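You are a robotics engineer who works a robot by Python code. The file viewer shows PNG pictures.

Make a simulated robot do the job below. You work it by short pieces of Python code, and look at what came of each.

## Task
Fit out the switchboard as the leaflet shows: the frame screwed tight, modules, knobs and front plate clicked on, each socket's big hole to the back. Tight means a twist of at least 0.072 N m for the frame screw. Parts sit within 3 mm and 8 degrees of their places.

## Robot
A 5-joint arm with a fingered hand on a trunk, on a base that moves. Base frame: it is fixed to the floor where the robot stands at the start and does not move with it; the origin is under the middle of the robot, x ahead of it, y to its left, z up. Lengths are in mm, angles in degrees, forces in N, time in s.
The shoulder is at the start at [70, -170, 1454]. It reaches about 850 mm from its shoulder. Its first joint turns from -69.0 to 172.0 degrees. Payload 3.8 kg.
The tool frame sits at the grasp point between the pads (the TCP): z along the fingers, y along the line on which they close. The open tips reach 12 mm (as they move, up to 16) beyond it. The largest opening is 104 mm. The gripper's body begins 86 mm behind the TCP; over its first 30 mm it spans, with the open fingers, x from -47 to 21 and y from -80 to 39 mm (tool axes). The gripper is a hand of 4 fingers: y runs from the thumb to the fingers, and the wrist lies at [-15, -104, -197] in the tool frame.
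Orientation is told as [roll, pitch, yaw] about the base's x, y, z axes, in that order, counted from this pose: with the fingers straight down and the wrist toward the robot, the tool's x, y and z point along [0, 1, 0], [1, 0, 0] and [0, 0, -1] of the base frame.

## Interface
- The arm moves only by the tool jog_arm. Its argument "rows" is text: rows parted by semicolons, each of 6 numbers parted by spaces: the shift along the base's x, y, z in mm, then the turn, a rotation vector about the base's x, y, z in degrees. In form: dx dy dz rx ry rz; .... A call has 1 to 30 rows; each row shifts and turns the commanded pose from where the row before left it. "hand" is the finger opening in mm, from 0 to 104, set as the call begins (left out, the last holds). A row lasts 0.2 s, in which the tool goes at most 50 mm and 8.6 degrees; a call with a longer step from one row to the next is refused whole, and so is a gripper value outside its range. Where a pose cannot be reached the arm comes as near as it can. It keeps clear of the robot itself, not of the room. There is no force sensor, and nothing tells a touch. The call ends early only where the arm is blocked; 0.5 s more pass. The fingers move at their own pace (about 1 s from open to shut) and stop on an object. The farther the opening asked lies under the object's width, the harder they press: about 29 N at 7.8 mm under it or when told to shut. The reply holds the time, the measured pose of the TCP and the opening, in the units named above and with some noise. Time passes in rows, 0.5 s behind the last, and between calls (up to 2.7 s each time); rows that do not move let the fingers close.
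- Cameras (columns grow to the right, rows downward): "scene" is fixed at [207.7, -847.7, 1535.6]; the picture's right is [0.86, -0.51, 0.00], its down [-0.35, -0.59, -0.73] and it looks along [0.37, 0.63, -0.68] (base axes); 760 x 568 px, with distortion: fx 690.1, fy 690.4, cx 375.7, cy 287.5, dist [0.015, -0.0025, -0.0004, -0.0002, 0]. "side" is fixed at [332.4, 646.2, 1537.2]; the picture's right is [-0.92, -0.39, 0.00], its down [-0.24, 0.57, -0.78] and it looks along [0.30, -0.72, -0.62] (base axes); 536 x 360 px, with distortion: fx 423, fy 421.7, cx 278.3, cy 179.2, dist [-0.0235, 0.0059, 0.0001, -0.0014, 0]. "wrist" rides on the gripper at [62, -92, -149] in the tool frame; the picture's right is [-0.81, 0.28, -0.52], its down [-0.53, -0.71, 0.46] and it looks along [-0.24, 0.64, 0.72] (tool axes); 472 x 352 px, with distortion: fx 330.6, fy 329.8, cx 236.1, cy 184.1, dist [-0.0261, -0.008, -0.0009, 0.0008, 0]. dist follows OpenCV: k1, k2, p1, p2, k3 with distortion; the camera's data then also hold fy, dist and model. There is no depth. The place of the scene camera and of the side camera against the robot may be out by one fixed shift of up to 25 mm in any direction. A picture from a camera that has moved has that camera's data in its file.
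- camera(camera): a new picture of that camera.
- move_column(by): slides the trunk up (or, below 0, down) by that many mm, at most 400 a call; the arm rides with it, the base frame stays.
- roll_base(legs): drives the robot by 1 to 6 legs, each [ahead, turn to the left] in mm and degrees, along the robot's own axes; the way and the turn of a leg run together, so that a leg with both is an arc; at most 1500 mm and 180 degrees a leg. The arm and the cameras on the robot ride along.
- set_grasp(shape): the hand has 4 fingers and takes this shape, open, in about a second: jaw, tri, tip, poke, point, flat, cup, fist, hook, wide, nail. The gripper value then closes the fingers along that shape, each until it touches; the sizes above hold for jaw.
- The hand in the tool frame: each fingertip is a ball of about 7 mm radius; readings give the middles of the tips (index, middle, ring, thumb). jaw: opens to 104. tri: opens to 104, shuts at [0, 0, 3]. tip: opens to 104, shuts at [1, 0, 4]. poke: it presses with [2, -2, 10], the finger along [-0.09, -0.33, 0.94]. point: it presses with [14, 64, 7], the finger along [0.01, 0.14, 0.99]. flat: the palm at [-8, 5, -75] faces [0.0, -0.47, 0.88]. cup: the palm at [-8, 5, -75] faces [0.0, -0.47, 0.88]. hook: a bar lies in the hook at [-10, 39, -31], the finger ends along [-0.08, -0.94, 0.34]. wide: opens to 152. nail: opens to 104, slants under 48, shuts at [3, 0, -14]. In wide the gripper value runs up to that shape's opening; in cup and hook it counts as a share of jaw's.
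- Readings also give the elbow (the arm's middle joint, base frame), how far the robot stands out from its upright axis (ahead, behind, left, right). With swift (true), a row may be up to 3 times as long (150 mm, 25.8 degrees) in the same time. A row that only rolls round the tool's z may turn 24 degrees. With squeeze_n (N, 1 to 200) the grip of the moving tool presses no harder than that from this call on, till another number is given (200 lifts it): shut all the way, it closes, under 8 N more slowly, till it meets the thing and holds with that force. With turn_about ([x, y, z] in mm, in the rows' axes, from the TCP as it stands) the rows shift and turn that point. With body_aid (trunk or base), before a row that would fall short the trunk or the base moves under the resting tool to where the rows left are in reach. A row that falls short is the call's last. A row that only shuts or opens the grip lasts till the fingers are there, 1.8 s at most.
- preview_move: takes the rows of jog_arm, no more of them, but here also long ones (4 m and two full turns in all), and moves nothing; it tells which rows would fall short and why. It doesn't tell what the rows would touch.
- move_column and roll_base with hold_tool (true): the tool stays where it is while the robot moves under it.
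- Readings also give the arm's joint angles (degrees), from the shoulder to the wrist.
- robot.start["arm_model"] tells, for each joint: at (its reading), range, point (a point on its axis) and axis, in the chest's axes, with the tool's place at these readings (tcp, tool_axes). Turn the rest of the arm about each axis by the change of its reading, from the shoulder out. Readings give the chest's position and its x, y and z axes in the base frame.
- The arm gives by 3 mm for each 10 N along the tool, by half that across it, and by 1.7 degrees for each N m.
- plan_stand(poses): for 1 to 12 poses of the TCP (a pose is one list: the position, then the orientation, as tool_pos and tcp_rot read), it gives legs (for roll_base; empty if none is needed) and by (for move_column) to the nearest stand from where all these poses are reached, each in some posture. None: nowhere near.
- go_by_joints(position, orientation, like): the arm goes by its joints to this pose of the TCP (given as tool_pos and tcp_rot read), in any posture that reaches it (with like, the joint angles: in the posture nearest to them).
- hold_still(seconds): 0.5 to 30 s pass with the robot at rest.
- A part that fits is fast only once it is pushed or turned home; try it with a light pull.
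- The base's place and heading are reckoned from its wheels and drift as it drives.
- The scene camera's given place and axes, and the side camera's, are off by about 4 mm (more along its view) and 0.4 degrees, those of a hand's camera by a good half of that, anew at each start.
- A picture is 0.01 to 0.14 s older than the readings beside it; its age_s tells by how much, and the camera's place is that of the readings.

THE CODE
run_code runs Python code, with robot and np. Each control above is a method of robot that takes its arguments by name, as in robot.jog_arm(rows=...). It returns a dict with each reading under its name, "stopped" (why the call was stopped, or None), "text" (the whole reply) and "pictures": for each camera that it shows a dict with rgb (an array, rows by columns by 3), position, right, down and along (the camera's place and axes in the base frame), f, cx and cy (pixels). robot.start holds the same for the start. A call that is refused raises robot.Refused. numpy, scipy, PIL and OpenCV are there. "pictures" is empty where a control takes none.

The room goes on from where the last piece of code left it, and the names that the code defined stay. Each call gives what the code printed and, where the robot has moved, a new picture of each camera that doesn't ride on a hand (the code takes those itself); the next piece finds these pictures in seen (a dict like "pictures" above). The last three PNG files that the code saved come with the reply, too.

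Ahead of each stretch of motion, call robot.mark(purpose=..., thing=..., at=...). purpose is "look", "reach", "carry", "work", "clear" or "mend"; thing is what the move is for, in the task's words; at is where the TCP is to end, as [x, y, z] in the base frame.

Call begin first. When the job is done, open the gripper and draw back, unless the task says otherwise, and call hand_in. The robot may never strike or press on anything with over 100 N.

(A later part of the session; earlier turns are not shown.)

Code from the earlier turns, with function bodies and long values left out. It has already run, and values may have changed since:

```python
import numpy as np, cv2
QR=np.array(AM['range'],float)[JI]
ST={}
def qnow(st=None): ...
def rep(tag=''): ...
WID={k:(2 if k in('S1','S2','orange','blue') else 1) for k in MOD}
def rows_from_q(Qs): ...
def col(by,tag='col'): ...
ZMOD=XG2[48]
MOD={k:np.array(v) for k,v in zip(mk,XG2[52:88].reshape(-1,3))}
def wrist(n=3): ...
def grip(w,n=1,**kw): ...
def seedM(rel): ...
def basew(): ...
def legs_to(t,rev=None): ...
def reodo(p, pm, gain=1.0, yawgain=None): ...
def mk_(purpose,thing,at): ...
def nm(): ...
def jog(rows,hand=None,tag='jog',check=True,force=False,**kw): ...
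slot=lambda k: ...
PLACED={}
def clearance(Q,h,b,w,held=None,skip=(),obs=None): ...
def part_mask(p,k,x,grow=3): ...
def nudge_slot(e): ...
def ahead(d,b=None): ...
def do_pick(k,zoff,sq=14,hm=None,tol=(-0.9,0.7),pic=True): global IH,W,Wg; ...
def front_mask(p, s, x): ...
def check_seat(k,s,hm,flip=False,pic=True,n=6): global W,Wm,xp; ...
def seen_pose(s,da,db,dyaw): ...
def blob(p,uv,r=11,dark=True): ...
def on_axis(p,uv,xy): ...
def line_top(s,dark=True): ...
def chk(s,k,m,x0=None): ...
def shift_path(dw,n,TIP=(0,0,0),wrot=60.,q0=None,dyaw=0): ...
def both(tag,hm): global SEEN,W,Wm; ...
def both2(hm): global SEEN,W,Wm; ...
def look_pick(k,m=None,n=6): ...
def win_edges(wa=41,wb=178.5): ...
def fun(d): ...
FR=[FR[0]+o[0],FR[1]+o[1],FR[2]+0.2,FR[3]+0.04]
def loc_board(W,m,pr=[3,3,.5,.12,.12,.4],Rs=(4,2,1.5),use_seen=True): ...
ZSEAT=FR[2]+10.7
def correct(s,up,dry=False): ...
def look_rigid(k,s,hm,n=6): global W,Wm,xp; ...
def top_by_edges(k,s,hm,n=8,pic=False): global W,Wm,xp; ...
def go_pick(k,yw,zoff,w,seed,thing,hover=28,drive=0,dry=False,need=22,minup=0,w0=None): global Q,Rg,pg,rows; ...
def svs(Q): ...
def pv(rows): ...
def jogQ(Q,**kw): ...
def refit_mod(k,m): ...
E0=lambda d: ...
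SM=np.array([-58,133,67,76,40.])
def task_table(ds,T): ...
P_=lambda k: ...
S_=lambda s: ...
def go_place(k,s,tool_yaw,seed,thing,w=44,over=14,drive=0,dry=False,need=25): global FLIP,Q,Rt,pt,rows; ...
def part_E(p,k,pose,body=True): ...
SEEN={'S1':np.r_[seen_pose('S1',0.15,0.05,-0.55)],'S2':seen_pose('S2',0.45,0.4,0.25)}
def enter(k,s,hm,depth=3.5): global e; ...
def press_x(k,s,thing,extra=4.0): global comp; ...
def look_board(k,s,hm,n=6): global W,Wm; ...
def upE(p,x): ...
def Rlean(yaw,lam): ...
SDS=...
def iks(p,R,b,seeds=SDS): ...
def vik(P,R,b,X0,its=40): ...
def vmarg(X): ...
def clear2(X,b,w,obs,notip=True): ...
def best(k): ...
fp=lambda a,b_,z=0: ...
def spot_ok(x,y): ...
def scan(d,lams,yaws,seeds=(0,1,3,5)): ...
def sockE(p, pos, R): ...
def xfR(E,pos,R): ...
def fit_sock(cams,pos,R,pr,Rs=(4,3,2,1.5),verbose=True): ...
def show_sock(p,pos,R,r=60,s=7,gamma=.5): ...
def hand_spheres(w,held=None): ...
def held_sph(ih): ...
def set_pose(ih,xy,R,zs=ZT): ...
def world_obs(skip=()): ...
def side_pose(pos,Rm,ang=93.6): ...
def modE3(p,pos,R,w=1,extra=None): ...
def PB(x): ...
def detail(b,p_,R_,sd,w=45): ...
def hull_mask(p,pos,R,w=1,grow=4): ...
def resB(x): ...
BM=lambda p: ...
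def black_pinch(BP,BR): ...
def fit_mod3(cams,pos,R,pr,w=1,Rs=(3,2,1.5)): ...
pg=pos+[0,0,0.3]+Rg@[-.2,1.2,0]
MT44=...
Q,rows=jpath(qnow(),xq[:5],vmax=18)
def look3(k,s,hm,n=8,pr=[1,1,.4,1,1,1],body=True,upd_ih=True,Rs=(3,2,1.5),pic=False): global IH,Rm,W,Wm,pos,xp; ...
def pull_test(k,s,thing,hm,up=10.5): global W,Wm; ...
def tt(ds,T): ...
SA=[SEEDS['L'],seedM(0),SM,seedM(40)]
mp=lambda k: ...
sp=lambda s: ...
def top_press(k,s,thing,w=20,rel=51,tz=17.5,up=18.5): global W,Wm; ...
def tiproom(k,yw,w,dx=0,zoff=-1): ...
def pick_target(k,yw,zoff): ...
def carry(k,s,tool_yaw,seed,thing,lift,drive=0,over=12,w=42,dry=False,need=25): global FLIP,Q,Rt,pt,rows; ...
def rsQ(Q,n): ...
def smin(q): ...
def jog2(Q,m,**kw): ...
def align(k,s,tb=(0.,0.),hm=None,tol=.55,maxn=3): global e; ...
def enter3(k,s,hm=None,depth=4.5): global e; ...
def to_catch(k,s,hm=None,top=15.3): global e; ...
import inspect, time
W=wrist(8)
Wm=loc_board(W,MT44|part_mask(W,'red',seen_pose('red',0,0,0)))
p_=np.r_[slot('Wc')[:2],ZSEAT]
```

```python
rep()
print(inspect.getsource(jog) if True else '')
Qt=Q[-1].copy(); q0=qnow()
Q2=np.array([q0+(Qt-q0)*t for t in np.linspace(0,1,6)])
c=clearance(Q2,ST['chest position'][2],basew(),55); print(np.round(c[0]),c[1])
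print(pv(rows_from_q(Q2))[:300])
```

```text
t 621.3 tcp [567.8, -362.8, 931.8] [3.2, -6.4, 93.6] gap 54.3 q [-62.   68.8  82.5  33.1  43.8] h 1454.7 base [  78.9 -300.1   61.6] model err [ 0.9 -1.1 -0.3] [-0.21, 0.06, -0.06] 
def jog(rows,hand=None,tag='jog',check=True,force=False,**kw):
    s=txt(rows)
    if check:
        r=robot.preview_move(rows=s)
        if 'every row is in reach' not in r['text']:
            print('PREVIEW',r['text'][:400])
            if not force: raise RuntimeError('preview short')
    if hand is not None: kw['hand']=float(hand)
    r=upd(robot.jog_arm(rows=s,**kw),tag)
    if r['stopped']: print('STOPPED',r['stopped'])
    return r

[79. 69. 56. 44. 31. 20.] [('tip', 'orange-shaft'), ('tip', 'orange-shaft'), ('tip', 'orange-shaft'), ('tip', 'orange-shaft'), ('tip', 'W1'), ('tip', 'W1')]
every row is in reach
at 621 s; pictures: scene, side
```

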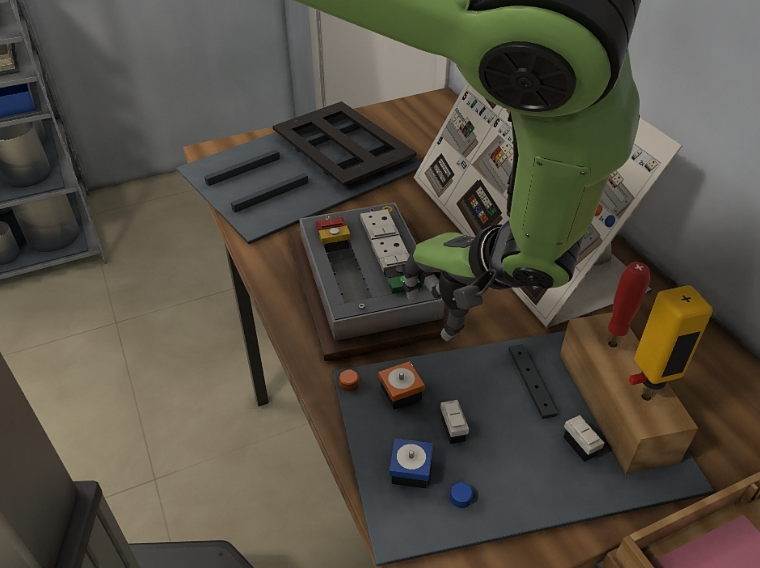

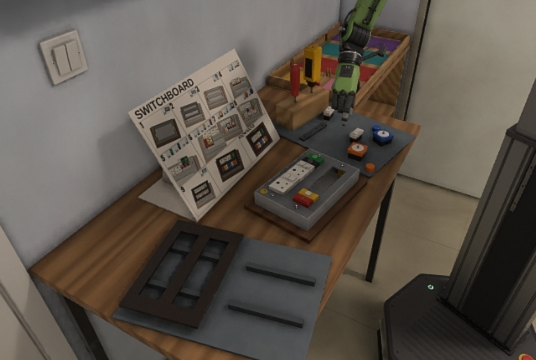

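```python
robot.mark(**mk_('reach','white switch',pg))
jogQ(Q2); rep(); look_pick('W1')
```

```text
t 622.8 tcp [553.5, -450.4, 865.7] [0.1, 0.3, 72.6] gap 54.3 q [-58.8  53.   74.8  23.5  44. ] h 1455.0 base [  81.1 -300.1   61.6] model err [-1.1 -1.1 -0.9] [-0.04, -0.05, 0.06] 
fit [(63, 62), (102, 88), (94, 87)]
[0.06, 0.46, -0.68, -0.03, -0.08, -0.11] tcp [ 553.7 -451.6  865.1] [ 0.1  0.3 72.2]
['W1', 'orange', 'blue'] off [1.27, 0.68, 29.28] yaw err -0.05
at 623 s; pictures: scene, side
```

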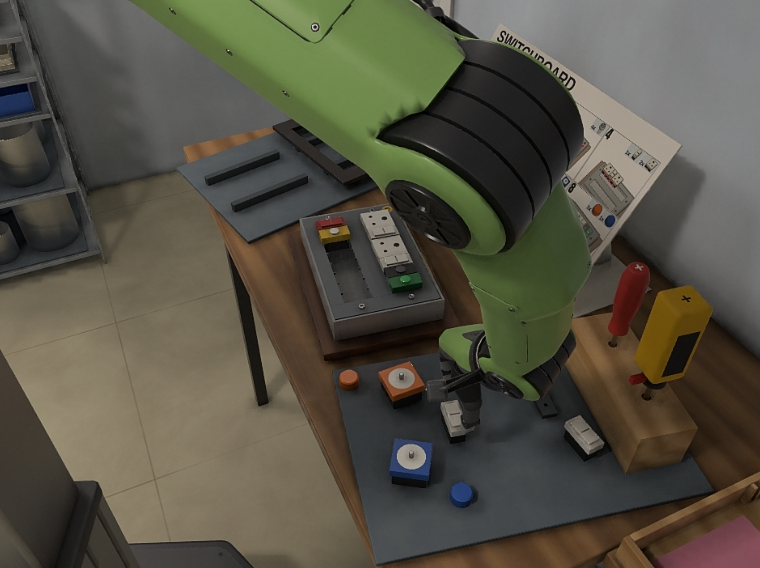

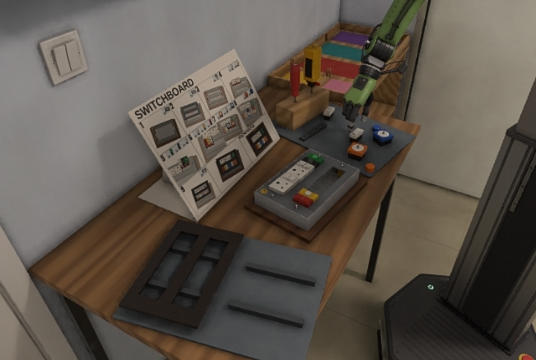

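```python
do_pick('W1',-0.8,sq=5,hm=MT44,tol=(-1.2,1.0))
carry('W1','Wc',FR[3]+180,SM,'white switch',15,dry=True)
```

```text
t 623.9 z 836.4 rot [0.0, 0.2, 72.5] gap 54.3 tips [0.1, 34.2, 3.6] [-8.4, -3.6, -47.2] [0.0, -34.8, 3.1] trunk 62.0
fit [(38, 38), (102, 86), (94, 81)]
[0.22, -0.78, -0.64, -0.03, -0.1, -0.01] tcp [ 553.2 -452.4  835.6] [-0.1  0.2 72.1]
off [1.04, 1.43, -0.29]
grip 0 gap 38.4 tips [[0.3, 26.4, 3.8], [-8.7, -4.5, -52.3], [-24.9, -7.5, -60.4], [-0.3, -29.4, 3.6]] t 625.2
fit [(102, 86), (94, 84)]
[0.09, -0.68, -0.83, 0.05, -0.11, -0.02] tcp [ 553.3 -452.2  835.2] [-0.   0.2 72.1]
fit [(73, 72)]
part [551.98, -451.57, 835.84, 72.14, -0.18, 0.13] d [-0.63, -0.86, -0.0, -0.09, -0.18, 0.13] sd [0.07, 0.07, 0.12, 0.14, 0.13, 0.19]
in hand [1.41, 0.18, -0.61] yaw in hand 0.05
place [574.23, -110.82, 863.39] [  0.1   0.  165.2] [ -59.5  132.4   90.3   51.9   38.8 1204.3] 0.0 mg 6.54
plan cost 8.8 viol 0.2 rows 15 maxstep 36 mm 7.7 deg 6.6 joint
   0 [ 553. -451.  852.] tilt 0 [-59.  53.  75.  24.  44.] 19 held table
   1 [ 561. -442.  864.] tilt 0 [-60.  56.  76.  25.  44.] 25 tip orange
   2 [ 569. -429.  879.] tilt 1 [-61.  60.  77.  27.  44.] 25 held orange
   5 [ 585. -358.  931.] tilt 5 [-64.  75.  82.  34.  43.] 68 held orange-shaft
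   10 [ 584. -212. 1027.] tilt 6 [-63. 106.  89.  45.  41.] 129 held black
   14 [ 576. -125. 1089.] tilt 1 [-60. 129.  90.  51.  39.] 193 held yellow
   15 [ 574. -111. 1100.] tilt 0 [-59. 132.  90.  52.  39.] 204 held yellow
at 625 s; pictures: scene, side, v165.png
```

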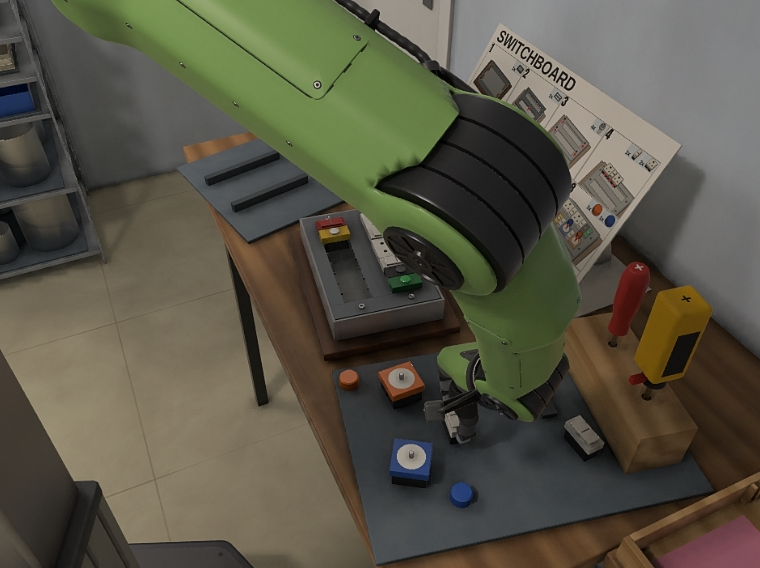

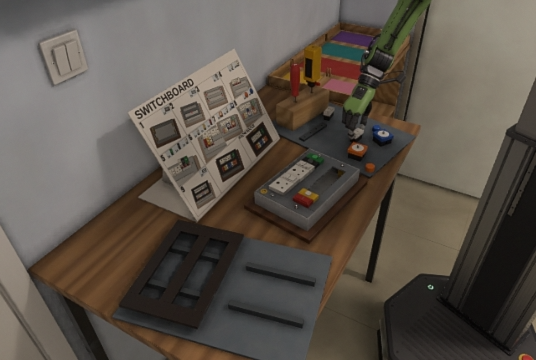

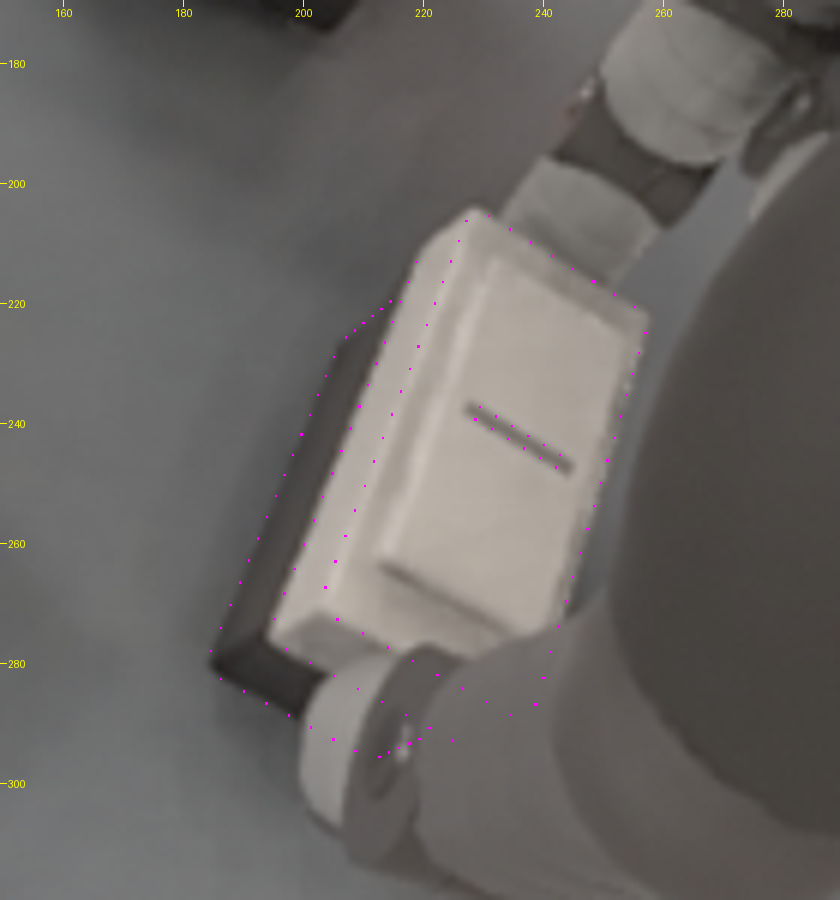

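```python
carry('W1','Wc',FR[3]+180,SM,'white switch',15)
e=look3('W1','Wc',MT44,pr=[1,1,.4,2,1,1],pic=True)
```

```text
place [574.23, -110.82, 863.39] [  0.1   0.  165.2] [ -59.5  132.4   90.3   51.9   38.8 1204.3] 0.0 mg 6.54
tcp [ 575.8 -111.4 1099.3] down -205.31619032283368
 t 632.5 tcp [572.1, -109.0, 894.5] [0.1, 0.3, 165.6] gap 38.2 q [-59.4 132.5  90.4  51.6  39. ] h 1235.8 base [  78.5 -300.6   61.6] model err [ 0.3 -0.2 -0.4] [-0.02, -0.07, 0.14] 
fit [(63, 44), (62, 62), (0, 0), (0, 0), (31, 21), (6, 6), (0, 0), (0, 0), (0, 0)]
[0.63, -1.48, 0.69, 0.16, 0.27, -0.19] tcp [ 575.7 -111.3  895.2] [  0.   -0.  165.1]
fit [(68, 57)]
d [0.37, 0.35, -0.17, -0.58, 0.07, 0.0] sd [0.15, 0.16, 0.36, 0.2, 0.25, 0.14]
bottom in slot axes [1.83, 0.12, 13.02] top [1.8, 0.36, 42.32] yaw -0.15 lean toward a,b [-0.06, 0.47]
at 632 s; pictures: scene, side, v166.png
```

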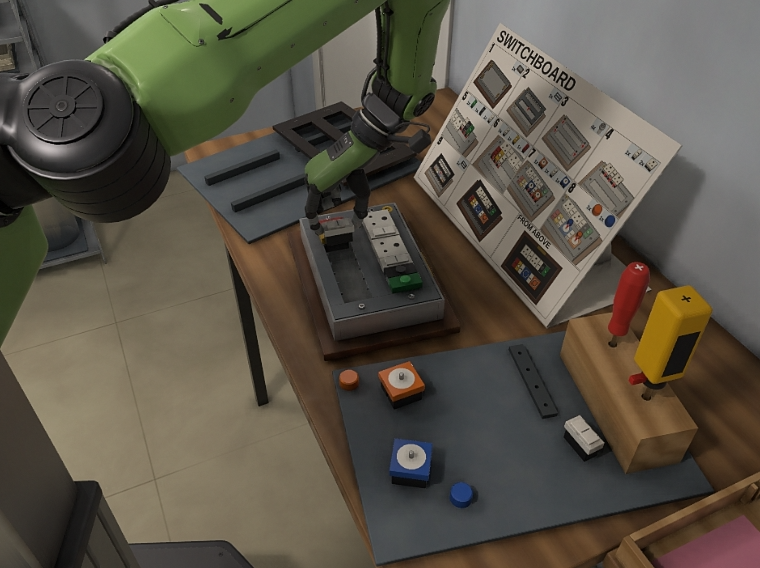

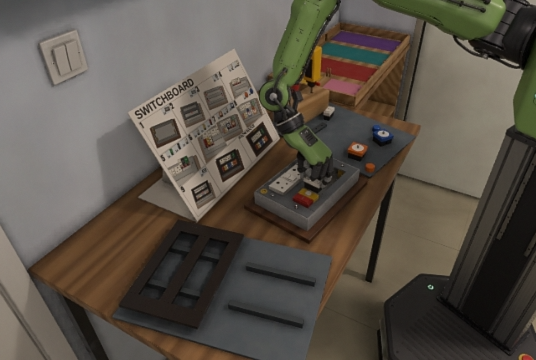

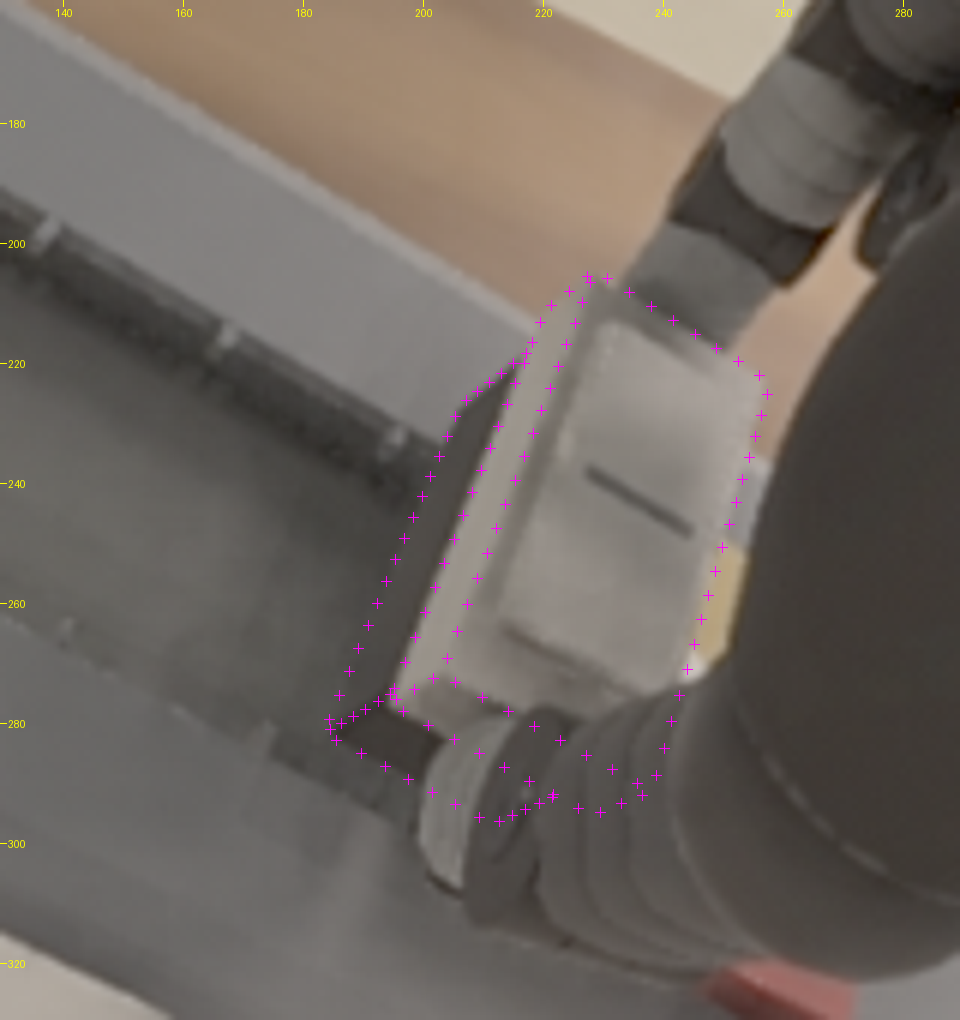

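```python
def align(k,s,tb=(0.,0.),hm=None,tol=.55,maxn=3,g=.8):
    global e
    hm=MT44 if hm is None else hm; t=np.array([tb[0],tb[1],0.])
    if np.abs((e-t)[:2]).max()>tol: dz=nudge_slot((e-t)*g)
    else: dz=0
    if e[2]+dz>4.5: col(-(e[2]+dz-3))
    for i in range(maxn):
        e=look3(k,s,hm,pr=[.3,.3,.3,.5,.3,.3],upd_ih=False)
        if np.abs((e-t)[:2]).max()<=tol+.08*i: return True
        if i<maxn-1: nudge_slot((e-t)*.7)
    return False
reodo(W,Wm,.6,.2)
robot.mark(**mk_('carry','white switch',np.r_[slot('Wc')[:2],FR[2]+16]))
ok=align('W1','Wc',tb=(0,-0.4)); print(ok)
if ok: ok=enter3('W1','Wc'); print(ok)
```

```text
nudge [-1.52, -0.03, 0.0] [[-1.46, -0.02, 0.16, -0.04, 0.11, 0.09]] dz 0.16
fit [(63, 43), (64, 64), (0, 0), (0, 0), (29, 20), (6, 6), (0, 0), (0, 0), (0, 0)]
[0.4, 0.35, 0.72, 0.18, 0.26, -0.06] tcp [ 574.1 -111.7  885. ] [ -0.    0.1 165.1]
fit [(68, 53)]
d [-0.02, 0.04, -0.09, -0.02, 0.0, -0.09] sd [0.11, 0.11, 0.25, 0.19, 0.19, 0.13]
bottom in slot axes [0.37, -0.62, 2.76] top [0.3, -0.39, 32.06] yaw -0.17 lean toward a,b [-0.13, 0.45]
True
fit [(63, 39), (65, 65), (0, 0), (0, 0), (31, 23), (6, 6), (0, 0), (0, 0), (0, 0)]
[0.37, 0.16, 2.35, -0.03, -0.04, 0.07] tcp [ 574.5 -112.8  878.6] [  0.1   0.4 165.3]
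fit [(51, 44)]
d [-0.12, 0.16, -0.33, -0.22, -0.29, -0.08] sd [0.24, 0.23, 0.51, 0.4, 0.46, 0.19]
bottom in slot axes [1.28, -1.62, -3.88] top [0.86, -1.26, 25.41] yaw -0.01 lean toward a,b [-0.83, 0.71]
compression 0.8478131108254274
True
at 634 s; pictures: scene, side, v167.png
```

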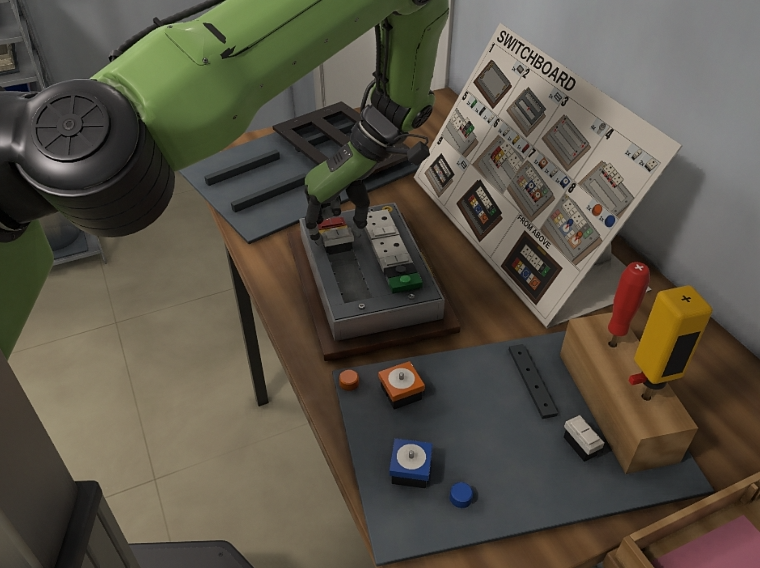

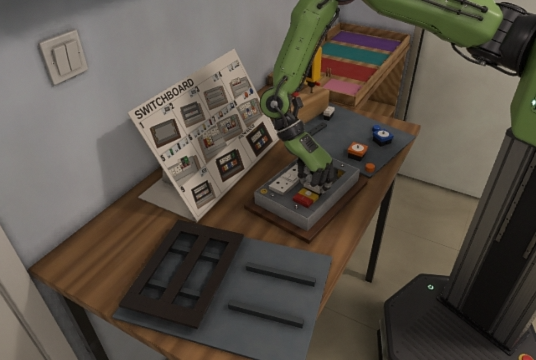

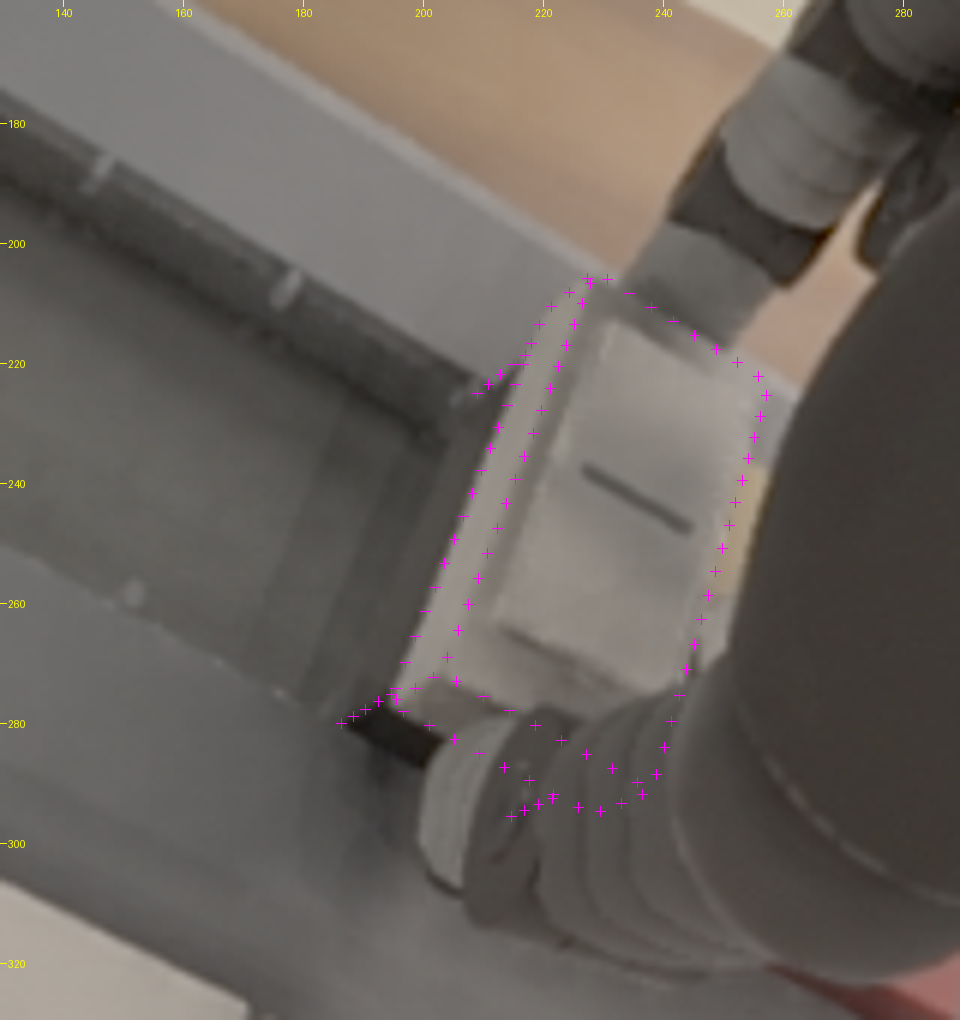

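```python
e[2]-=0.8
print(to_catch('W1','Wc'))
```

```text
t 635.2 z 869.5 rot [0.1, 0.2, 165.6] gap 38.2 tips [-0.4, 26.3, 3.9] [-8.5, -2.8, -57.1] [-0.3, -29.4, 3.6] trunk 279.0
fit [(62, 41), (65, 65), (0, 0), (1, 0), (31, 19), (6, 1), (0, 0), (0, 0), (0, 0)]
[-0.96, -0.6, 0.62, 0.2, 0.26, -0.14] tcp [ 574.4 -111.1  869.3] [  0.   -0.1 165. ]
fit [(43, 37)]
d [-0.01, 0.05, 0.28, -1.21, -0.12, -0.1] sd [0.25, 0.26, 0.57, 0.45, 0.52, 0.21]
bottom in slot axes [0.62, -0.47, -12.61] top [0.42, 0.34, 16.67] yaw -0.26 lean toward a,b [-0.4, 1.58]
compression -0.02237488949872457 tcp 15.96251833926874
16.68590253269797
at 635 s; pictures: scene, side, a.png
```

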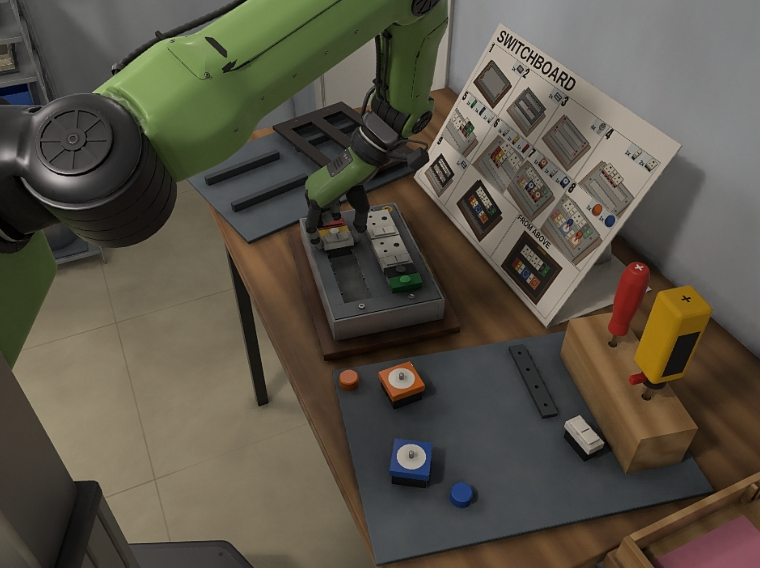

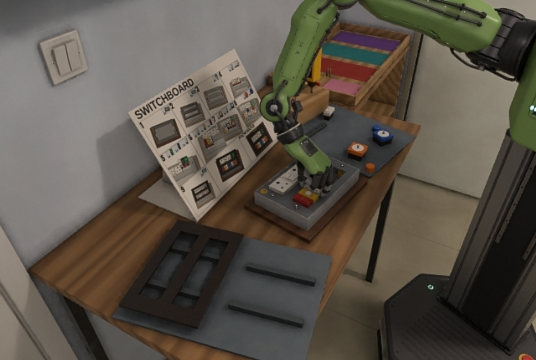

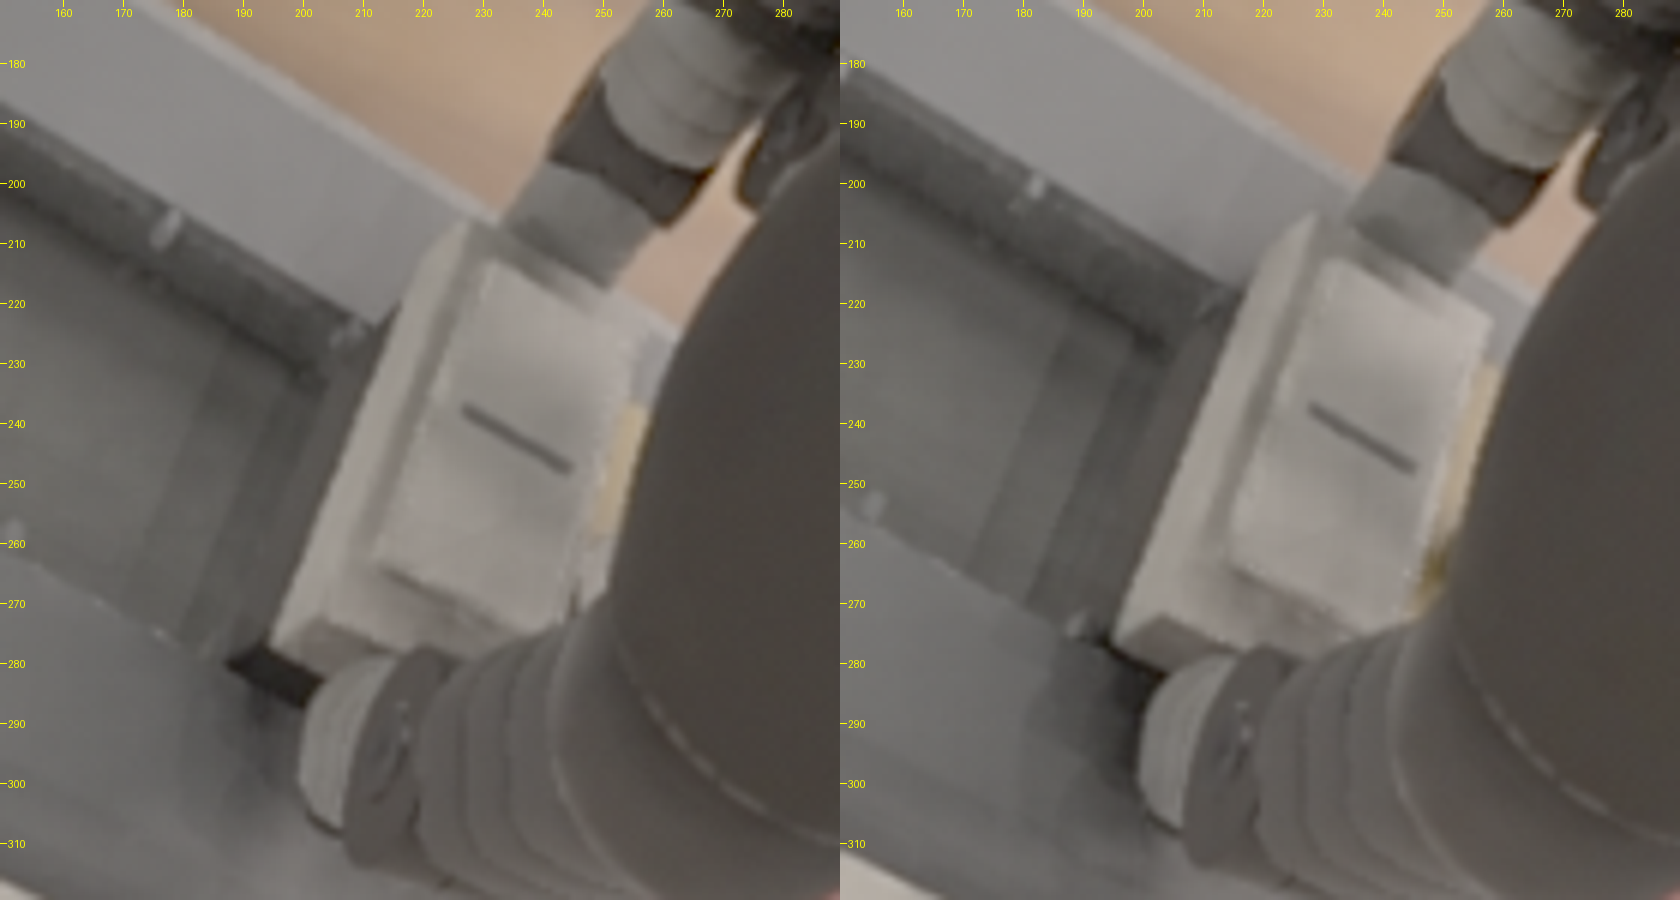

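```python
print(top_press('W1','Wc','white switch',w=20,tz=19,up=20))
```

```text
grip 51 gap 50.9 tips [[-0.1, 33.3, 3.6], [-9.2, -3.9, -47.8], [-24.4, -7.4, -55.7], [0.5, -34.0, 3.3]] t 636.7
grip 20 gap 19.5 tips [[0.5, 10.2, 2.1], [-9.1, -4.0, -48.7], [-25.2, -6.9, -56.8], [0.7, -11.7, 1.7]] t 638.8
press t 639.7 z 877.6 rot [0.2, 0.0, 165.6] gap 19.5 tips [1.3, 14.8, 3.1] [-9.4, -4.2, -46.6] [1.2, -18.9, 3.1] trunk 274.0
tcp 23.83859728661548 compression 4.838597286615482
23.83859728661548
at 640 s; pictures: scene, side, b.png
```

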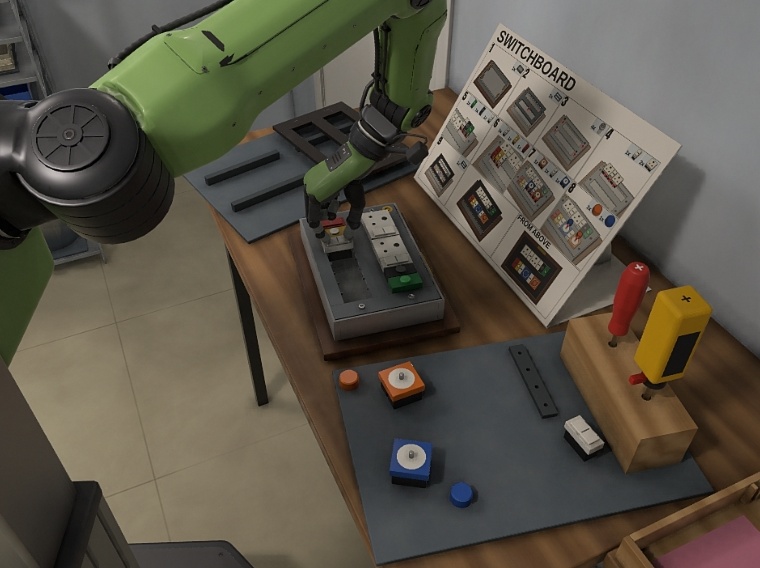

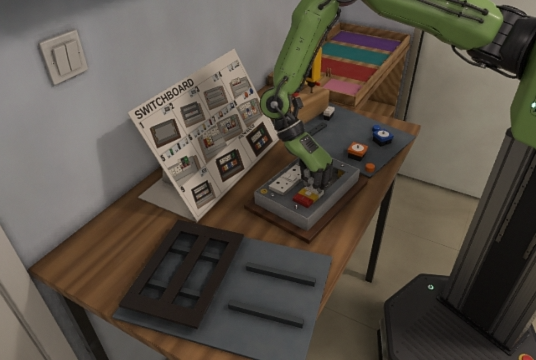

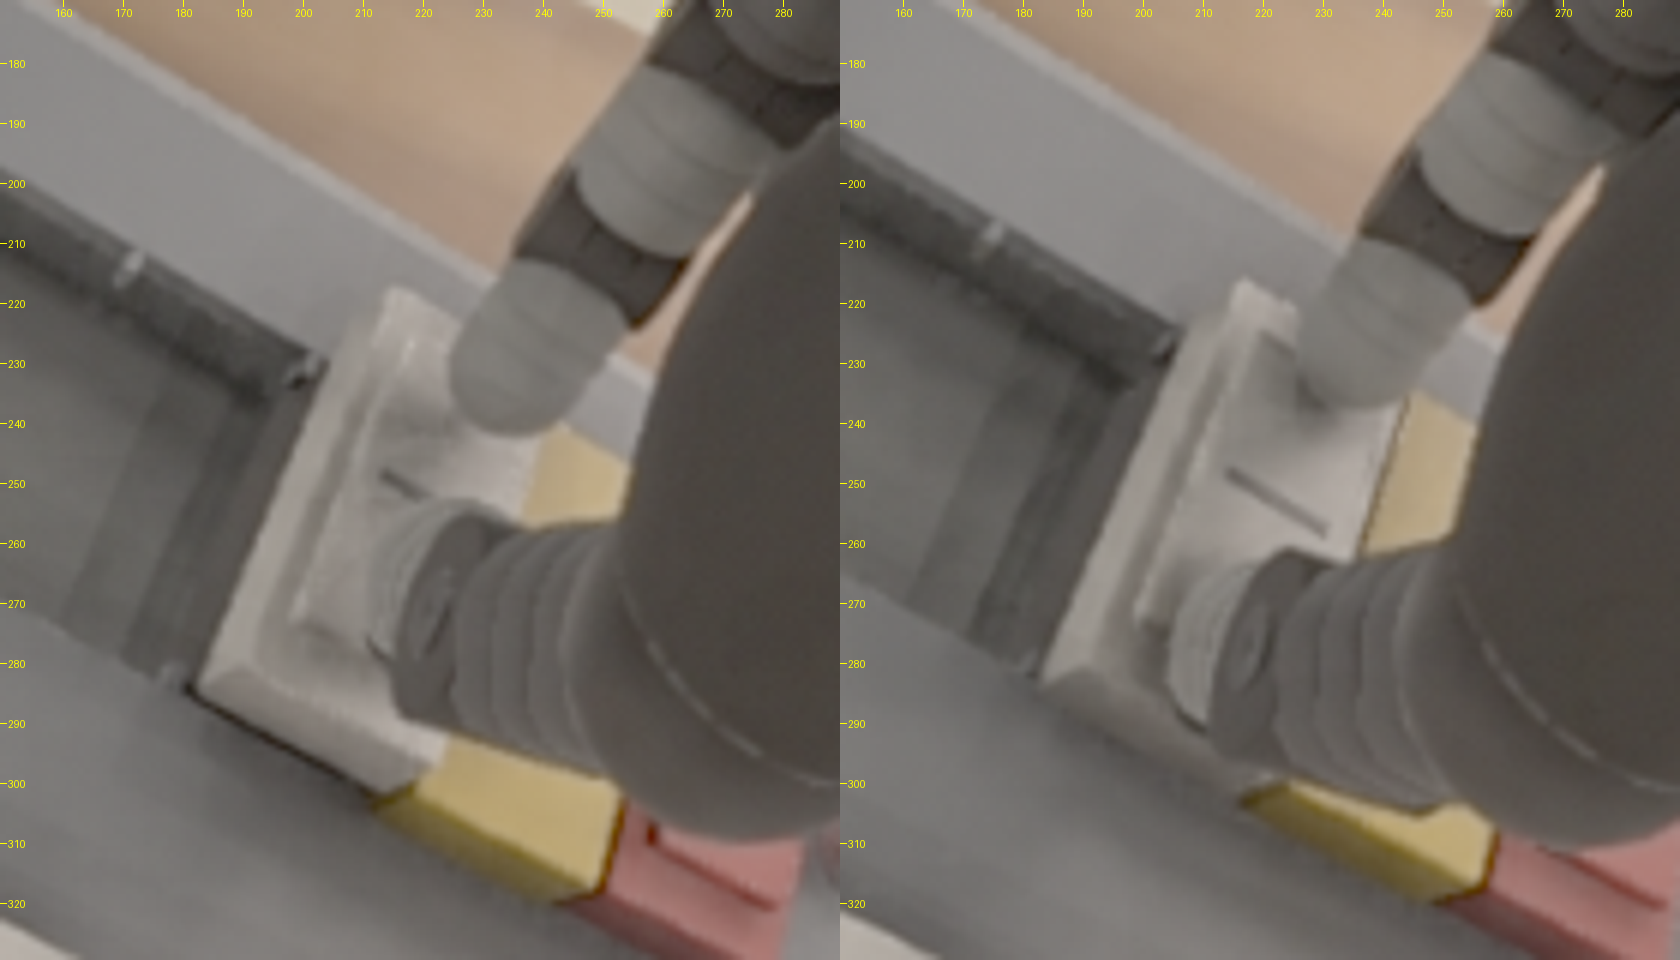

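```python
pull_test('W1','Wc','white switch',MT44)
W=wrist(8); Wm=loc_board(W,MT44|part_mask(W,'W1',seen_pose('Wc',0,0,0)))
x2=chk('Wc','W1',MT44)
```

```text
grip 51 gap 48.6 tips [[-0.2, 33.6, 4.2], [-9.4, -4.2, -46.6], [-24.7, -7.2, -55.1], [0.0, -33.8, 3.0]] t 641.5
grip 0 gap 41.1 tips [[0.3, 28.1, 4.2], [-8.9, -4.3, -48.3], [-25.7, -7.0, -57.1], [-0.1, -28.1, 3.5]] t 643.4
pull t 644.2 z 870.3 rot [0.2, 0.1, 165.5] gap 40.1 tips [0.2, 27.2, 4.1] [-9.0, -4.3, -50.7] [-0.1, -28.1, 3.5] trunk 275.0
tcp from 13.904042643160551 to 16.971283633198027
fit [(62, 40), (66, 66), (0, 0), (1, 0), (31, 21), (6, 0), (0, 0), (0, 0), (0, 0)]
[-1.1, 0.13, 0.79, 0.21, 0.18, -0.04] tcp [ 574.4 -111.4  871.1] [  0.   -0.1 165.1]
fit [(59, 54)]
part [573.42, -111.24, 862.79, -15.15, -2.45, -0.32] d [-0.28, 0.89, -1.21, -0.41, -2.45, -0.32] sd [0.22, 0.21, 0.42, 0.28, 0.42, 0.69]
bottom in slot axes [-0.35, -0.46, -19.79] top [-0.5, 0.79, 9.49] yaw -0.41 lean toward a,b [-0.3, 2.45]
at 644 s; pictures: scene, side, a.png
```

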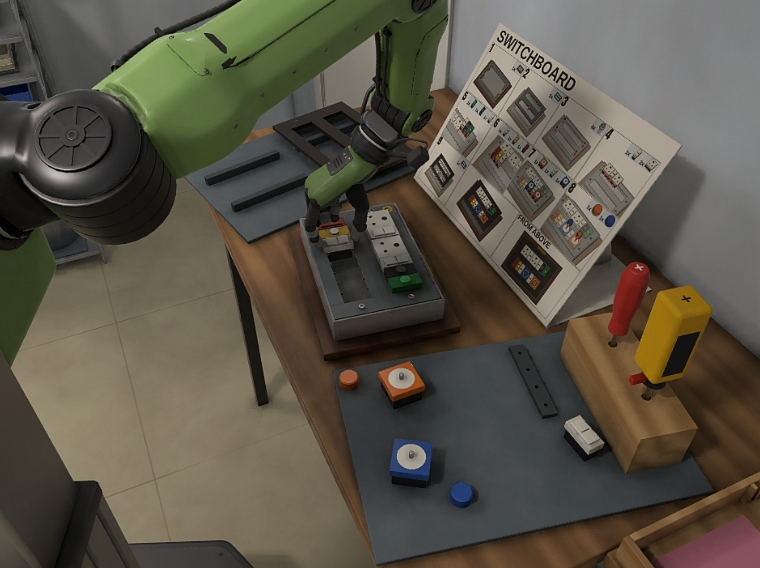

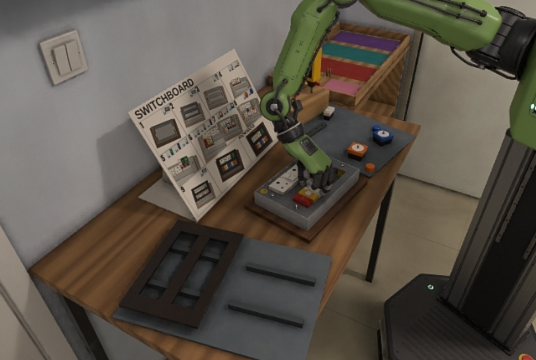

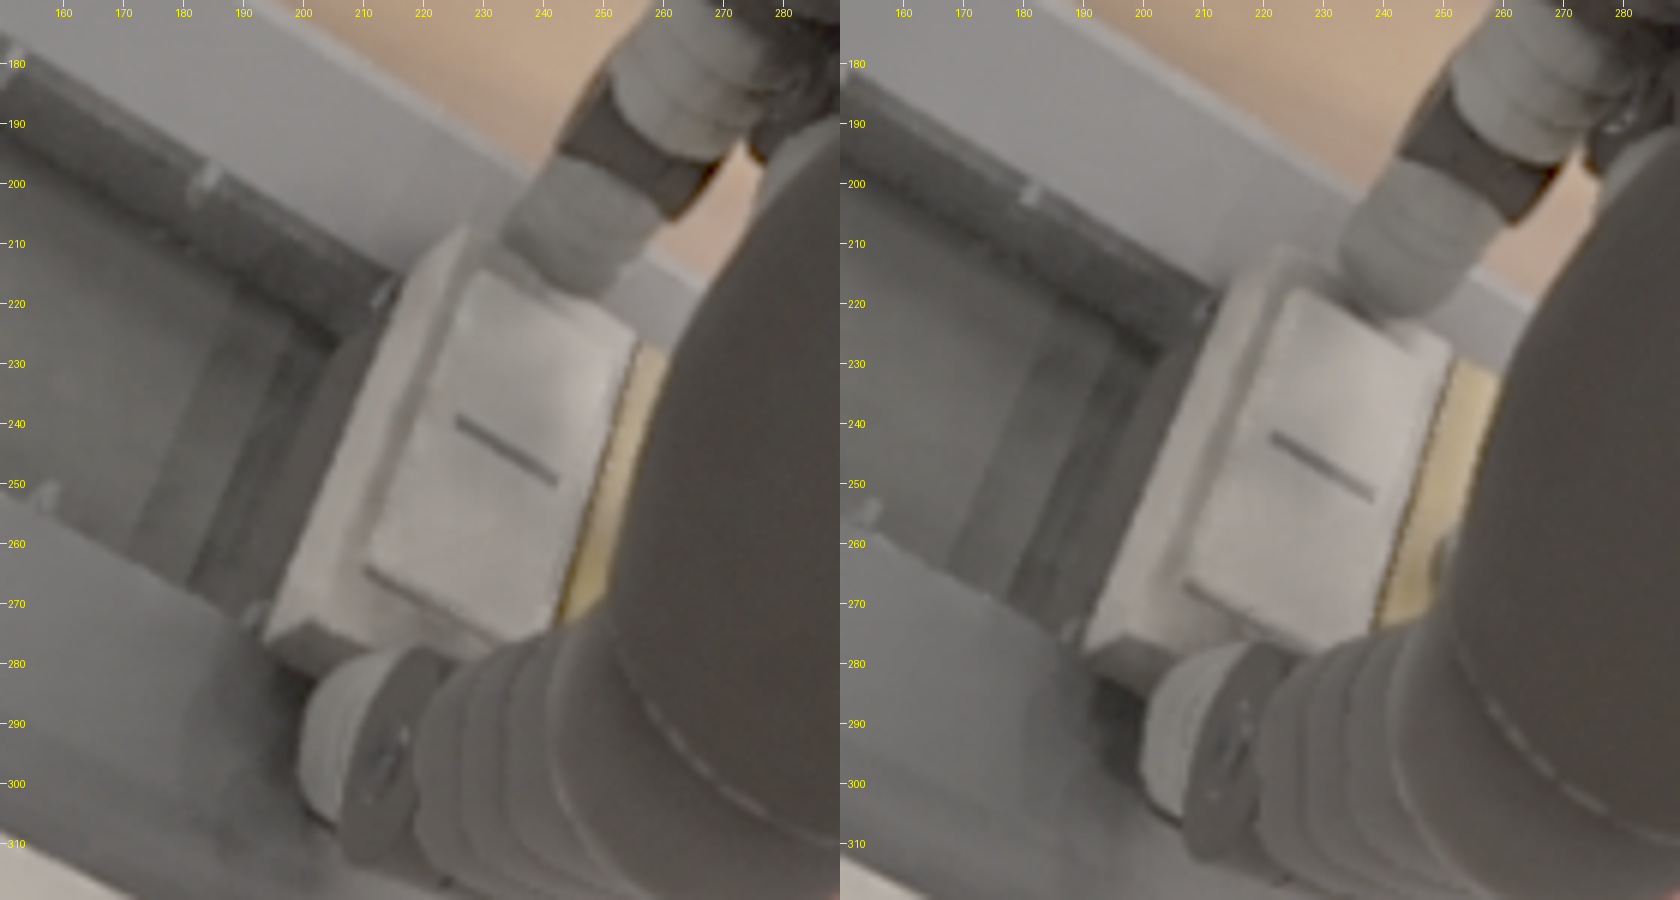

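```python
PLACED['Wc']='W1'; SEEN['Wc']=seen_pose('Wc',0,0,0)
print(SA if 'SA' in globals() else None); print(SDS)
def P3(k): return np.r_[MOD[k][:2],ZMOD]
def S3(s): return np.r_[slot(s)[:2],ZSEAT]
T=[('or83',P3('orange'),83.2,SA),('or-7',P3('orange'),-6.8,SA),('or173',P3('orange'),173.2,SA),('Por90',S3('orange'),FR[3]+90,SA),('Por180',S3('orange'),FR[3]+180,SA),('Por0',S3('orange'),FR[3],SA)]
tt([0,-30,-50,-70,-90,-110,-140],T)
T=[('bl-39',P3('blue'),-39.4,SA),('bl50',P3('blue'),50.6,SA),('bl140',P3('blue'),140.6,SA),('Pbl180',S3('blue'),FR[3]+180,SA),('Pbl90',S3('blue'),FR[3]+90,SA),('Pbl0',S3('blue'),FR[3],SA),('W3',P3('W3'),86.4,SA),('PWd',S3('Wd'),FR[3]+180,SA),('PWd0',S3('Wd'),FR[3],SA)]
tt([0,-30,-50,-70,-90,-110,-140],T)
```

```text
[array([-15.,  38., 100., -80.,  90.]), array([-53.,  88.,  85.,   0.,  85.]), array([-58., 133.,  67.,  76.,  40.]), array([-53.,  88.,  85.,  24.,  65.])]
[array([-15.,  38., 100., -80.,  90.]), array([-53.,  88.,  85.,   0.,  88.]), array([-45.,  95., 120., -70.,  70.]), array([-30.,  40.,  80.,  20.,  10.]), array([-58., 133.,  67.,  76.,  40.]), array([-30.,  20.,  60., -30., 140.]), array([  0.,  20., 110., -60.,  30.]), array([-20.,  60.,  60.,  40., 140.]), array([ 20.,  30.,  90., -60., -40.]), array([-40.,  70., 100.,  40., -20.])]
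0 or83 h1391 m4|or-7 --|or173 --|Por90 h1328 m11|Por180 --|Por0 h1256 m2L
-30 or83 h1379 m5|or-7 --|or173 --|Por90 h1306 m12|Por180 --|Por0 --
-50 or83 h1370 m5|or-7 h1293 m8L|or173 --|Por90 h1291 m13|Por180 --|Por0 --
-70 or83 h1360 m6|or-7 h1309 m17L|or173 --|Por90 h1277 m13|Por180 h1247 m1|Por0 --
-90 or83 h1349 m7|or-7 h1319 m21L|or173 --|Por90 h1262 m14|Por180 h1224 m3|Por0 --
-110 or83 h1338 m8|or-7 h1325 m23L|or173 --|Por90 h1248 m15|Por180 h1197 m6|Por0 --
-140 or83 h1320 m9|or-7 h1328 m27L|or173 --|Por90 h1226 m16|Por180 h1144 m11|Por0 --
0 bl-39 --|bl50 --|bl140 --|Pbl180 h1248 m1|Pbl90 h1272 m13|Pbl0 --|W3 h1310 m4|PWd --|PWd0 --
-30 bl-39 --|bl50 --|bl140 --|Pbl180 h1213 m5|Pbl90 h1251 m15|Pbl0 --|W3 h1309 m5|PWd h1253 m0|PWd0 --
-50 bl-39 h1337 m5L|bl50 --|bl140 --|Pbl180 h1183 m8|Pbl90 h1237 m15|Pbl0 --|W3 h1307 m5|PWd h1231 m3|PWd0 --
-70 bl-39 h1347 m10L|bl50 --|bl140 --|Pbl180 h1146 m12|Pbl90 h1222 m16|Pbl0 --|W3 h1303 m6|PWd h1205 m6|PWd0 --
-90 bl-39 h1354 m15L|bl50 --|bl140 --|Pbl180 h1093 m10|Pbl90 h1207 m17|Pbl0 --|W3 h1299 m6|PWd h1174 m9|PWd0 --
-110 bl-39 h1358 m20L|bl50 h1487 m21|bl140 --|Pbl180 --|Pbl90 h1192 m18|Pbl0 --|W3 h1294 m7|PWd h1134 m12|PWd0 --
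-140 bl-39 h1359 m23L|bl50 h1461 m20|bl140 --|Pbl180 --|Pbl90 h1166 m18|Pbl0 --|W3 h1283 m8|PWd h1007 m7|PWd0 --
at 644 s; pictures: none, as the robot has not moved
```

```python
print(tiproom('orange',83.2,55), MOD['orange'], MOD['blue'], WID)
go_pick('orange',83.2,-1.0,55,seedM(21.7),'orange dimmer',minup=32,drive=-80,dry=True)
obs=world_obs(('orange',))
for lam in (0,-3,3):
    detail(ahead(-80),P3('orange'),Rlean(83.2,lam),seedM(21.7),55)
detail(ahead(-80),S3('orange'),Rlean(FR[3]+90,0),seedM(14),55)
print(legs_to if False else '', basew(), ahead(-80))
```

```text
(36.3, 'knoborange') [ 527.7 -368.5   -6.8] [ 475.8 -472.8  -39.4] {'S1': 2, 'S2': 2, 'green': 1, 'W1': 1, 'W2': 1, 'W3': 1, 'W4': 1, 'black': 1, 'red': 1, 'yellow': 1, 'orange': 2, 'blue': 2}
pick [ -59.4   72.    99.1    4.6   53.7 1353.3] 0.0 mg 6.64
drive clearance (np.float64(161.80721191689278), ('tip', 'W1'))
plan cost 3.9 viol 0.4 rows 13 maxstep 26 mm 7.7 deg 5.6 joint
   0 [ 536. -182. 1040.] tilt 0 [-59. 132.  91.  51.  39.] 165 tip W4
   1 [ 536. -193. 1029.] tilt 0 [-60. 129.  92.  49.  40.] 154 tip black
   2 [ 536. -206. 1015.] tilt 1 [-60. 125.  93.  46.  41.] 139 tip green
   4 [ 536. -239.  983.] tilt 2 [-61. 115.  95.  39.  44.] 108 tip green
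   8 [ 533. -315.  915.] tilt 1 [-63.  93.  98.  21.  49.] 54 tip box
   12 [ 529. -363.  870.] tilt 0 [-60.  75.  99.   7.  53.] 22 tip orange-shaft
   13 [ 528. -368.  863.] tilt 0 [-59.  72.  99.   5.  54.] 18 tip orange
[  43. -370.   61.] [ -59.   72.   99.    5.   54. 1355.] 0.0 m7 ['upper 282 driver', 'fore 132 blue-shaft', 'wrist 88 blue-shaft', 'cam 111 blue-shaft'] [[0.03, 0.11, -0.15, 0.14, 0.11, -0.19], [0.03, 0.12, 0.14, -0.15, 0.12, -0.51]]
[  43. -370.   61.] [ -58.   69.  100.    1.   50. 1359.] 0.0 m8 ['upper 287 driver', 'fore 130 blue-shaft', 'wrist 86 blue-shaft', 'cam 109 blue-shaft'] [[0.03, 0.12, -0.14, 0.13, 0.12, -0.18], [0.03, 0.12, 0.15, -0.16, 0.12, -0.55]]
[  43. -370.   61.] [ -60.   74.   98.    8.   57. 1350.] 0.0 m6 ['upper 278 driver', 'fore 134 blue-shaft', 'wrist 90 blue-shaft', 'cam 113 blue-shaft'] [[0.03, 0.1, -0.15, 0.14, 0.1, -0.2], [0.03, 0.11, 0.14, -0.15, 0.12, -0.47]]
[  43. -370.   61.] [ -52.  100.  116.  -18.   89. 1270.] 0.0 m14 ['upper 242 driver', 'fore 156 green', 'wrist 86 green', 'cam 140 box'] [[0.01, 0.04, -0.2, 0.2, 0.04, 0.05], [0.04, 0.26, 0.06, -0.05, 0.26, -0.85]]
 [  81.2 -299.9   61.3] [  42.7 -370.1   61.3]
at 644 s; pictures: none, as the robot has not moved
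```

```python
print(QR)
qa=qnow(); qb=Q[-1]; 
QL=np.array([qa+(qb-qa)*t for t in np.linspace(0,1,14)])
c=clearance(QL,1353.3+28,ahead(-80),55); print(np.round(c[0]),c[1])
print(np.round(rows_from_q(QL),1))
```

```text
[[ -66.  170.]
 [ -23.  147.]
 [   2.  144.]
 [-115.  115.]
 [-172.  172.]]
[165. 151. 137. 123. 109.  98.  90.  77.  64.  55.  44.  33.  19.  18.] [('tip', 'W4'), ('tip', 'black'), ('tip', 'green'), ('tip', 'green'), ('tip', 'green'), ('tip', 'green'), ('tip', 'green'), ('tip', 'green'), ('tip', 'green'), ('tip', 'box'), ('tip', 'box'), ('tip', 'orange-shaft'), ('tip', 'orange-shaft'), ('tip', 'orange')]
[[  7.7 -11.3 -12.9   1.2  -0.3  -6.1]
 [  6.7 -12.  -13.1   1.   -0.3  -6.1]
 [  5.6 -12.7 -13.3   0.9  -0.2  -6.2]
 [  4.4 -13.3 -13.5   0.7  -0.1  -6.2]
 [  3.1 -13.9 -13.6   0.5  -0.   -6.3]
 [  1.7 -14.5 -13.8   0.3   0.1  -6.3]
 [  0.2 -15.  -13.9   0.2   0.2  -6.4]
 [ -1.4 -15.3 -13.9  -0.    0.3  -6.4]
 [ -3.2 -15.6 -14.   -0.2   0.5  -6.4]
 [ -4.9 -15.8 -14.   -0.3   0.6  -6.4]
 [ -6.8 -15.8 -13.9  -0.4   0.7  -6.4]
 [ -8.7 -15.7 -13.8  -0.6   0.9  -6.4]
 [-10.7 -15.4 -13.6  -0.7   1.   -6.4]]
at 644 s; pictures: none, as the robot has not moved
```

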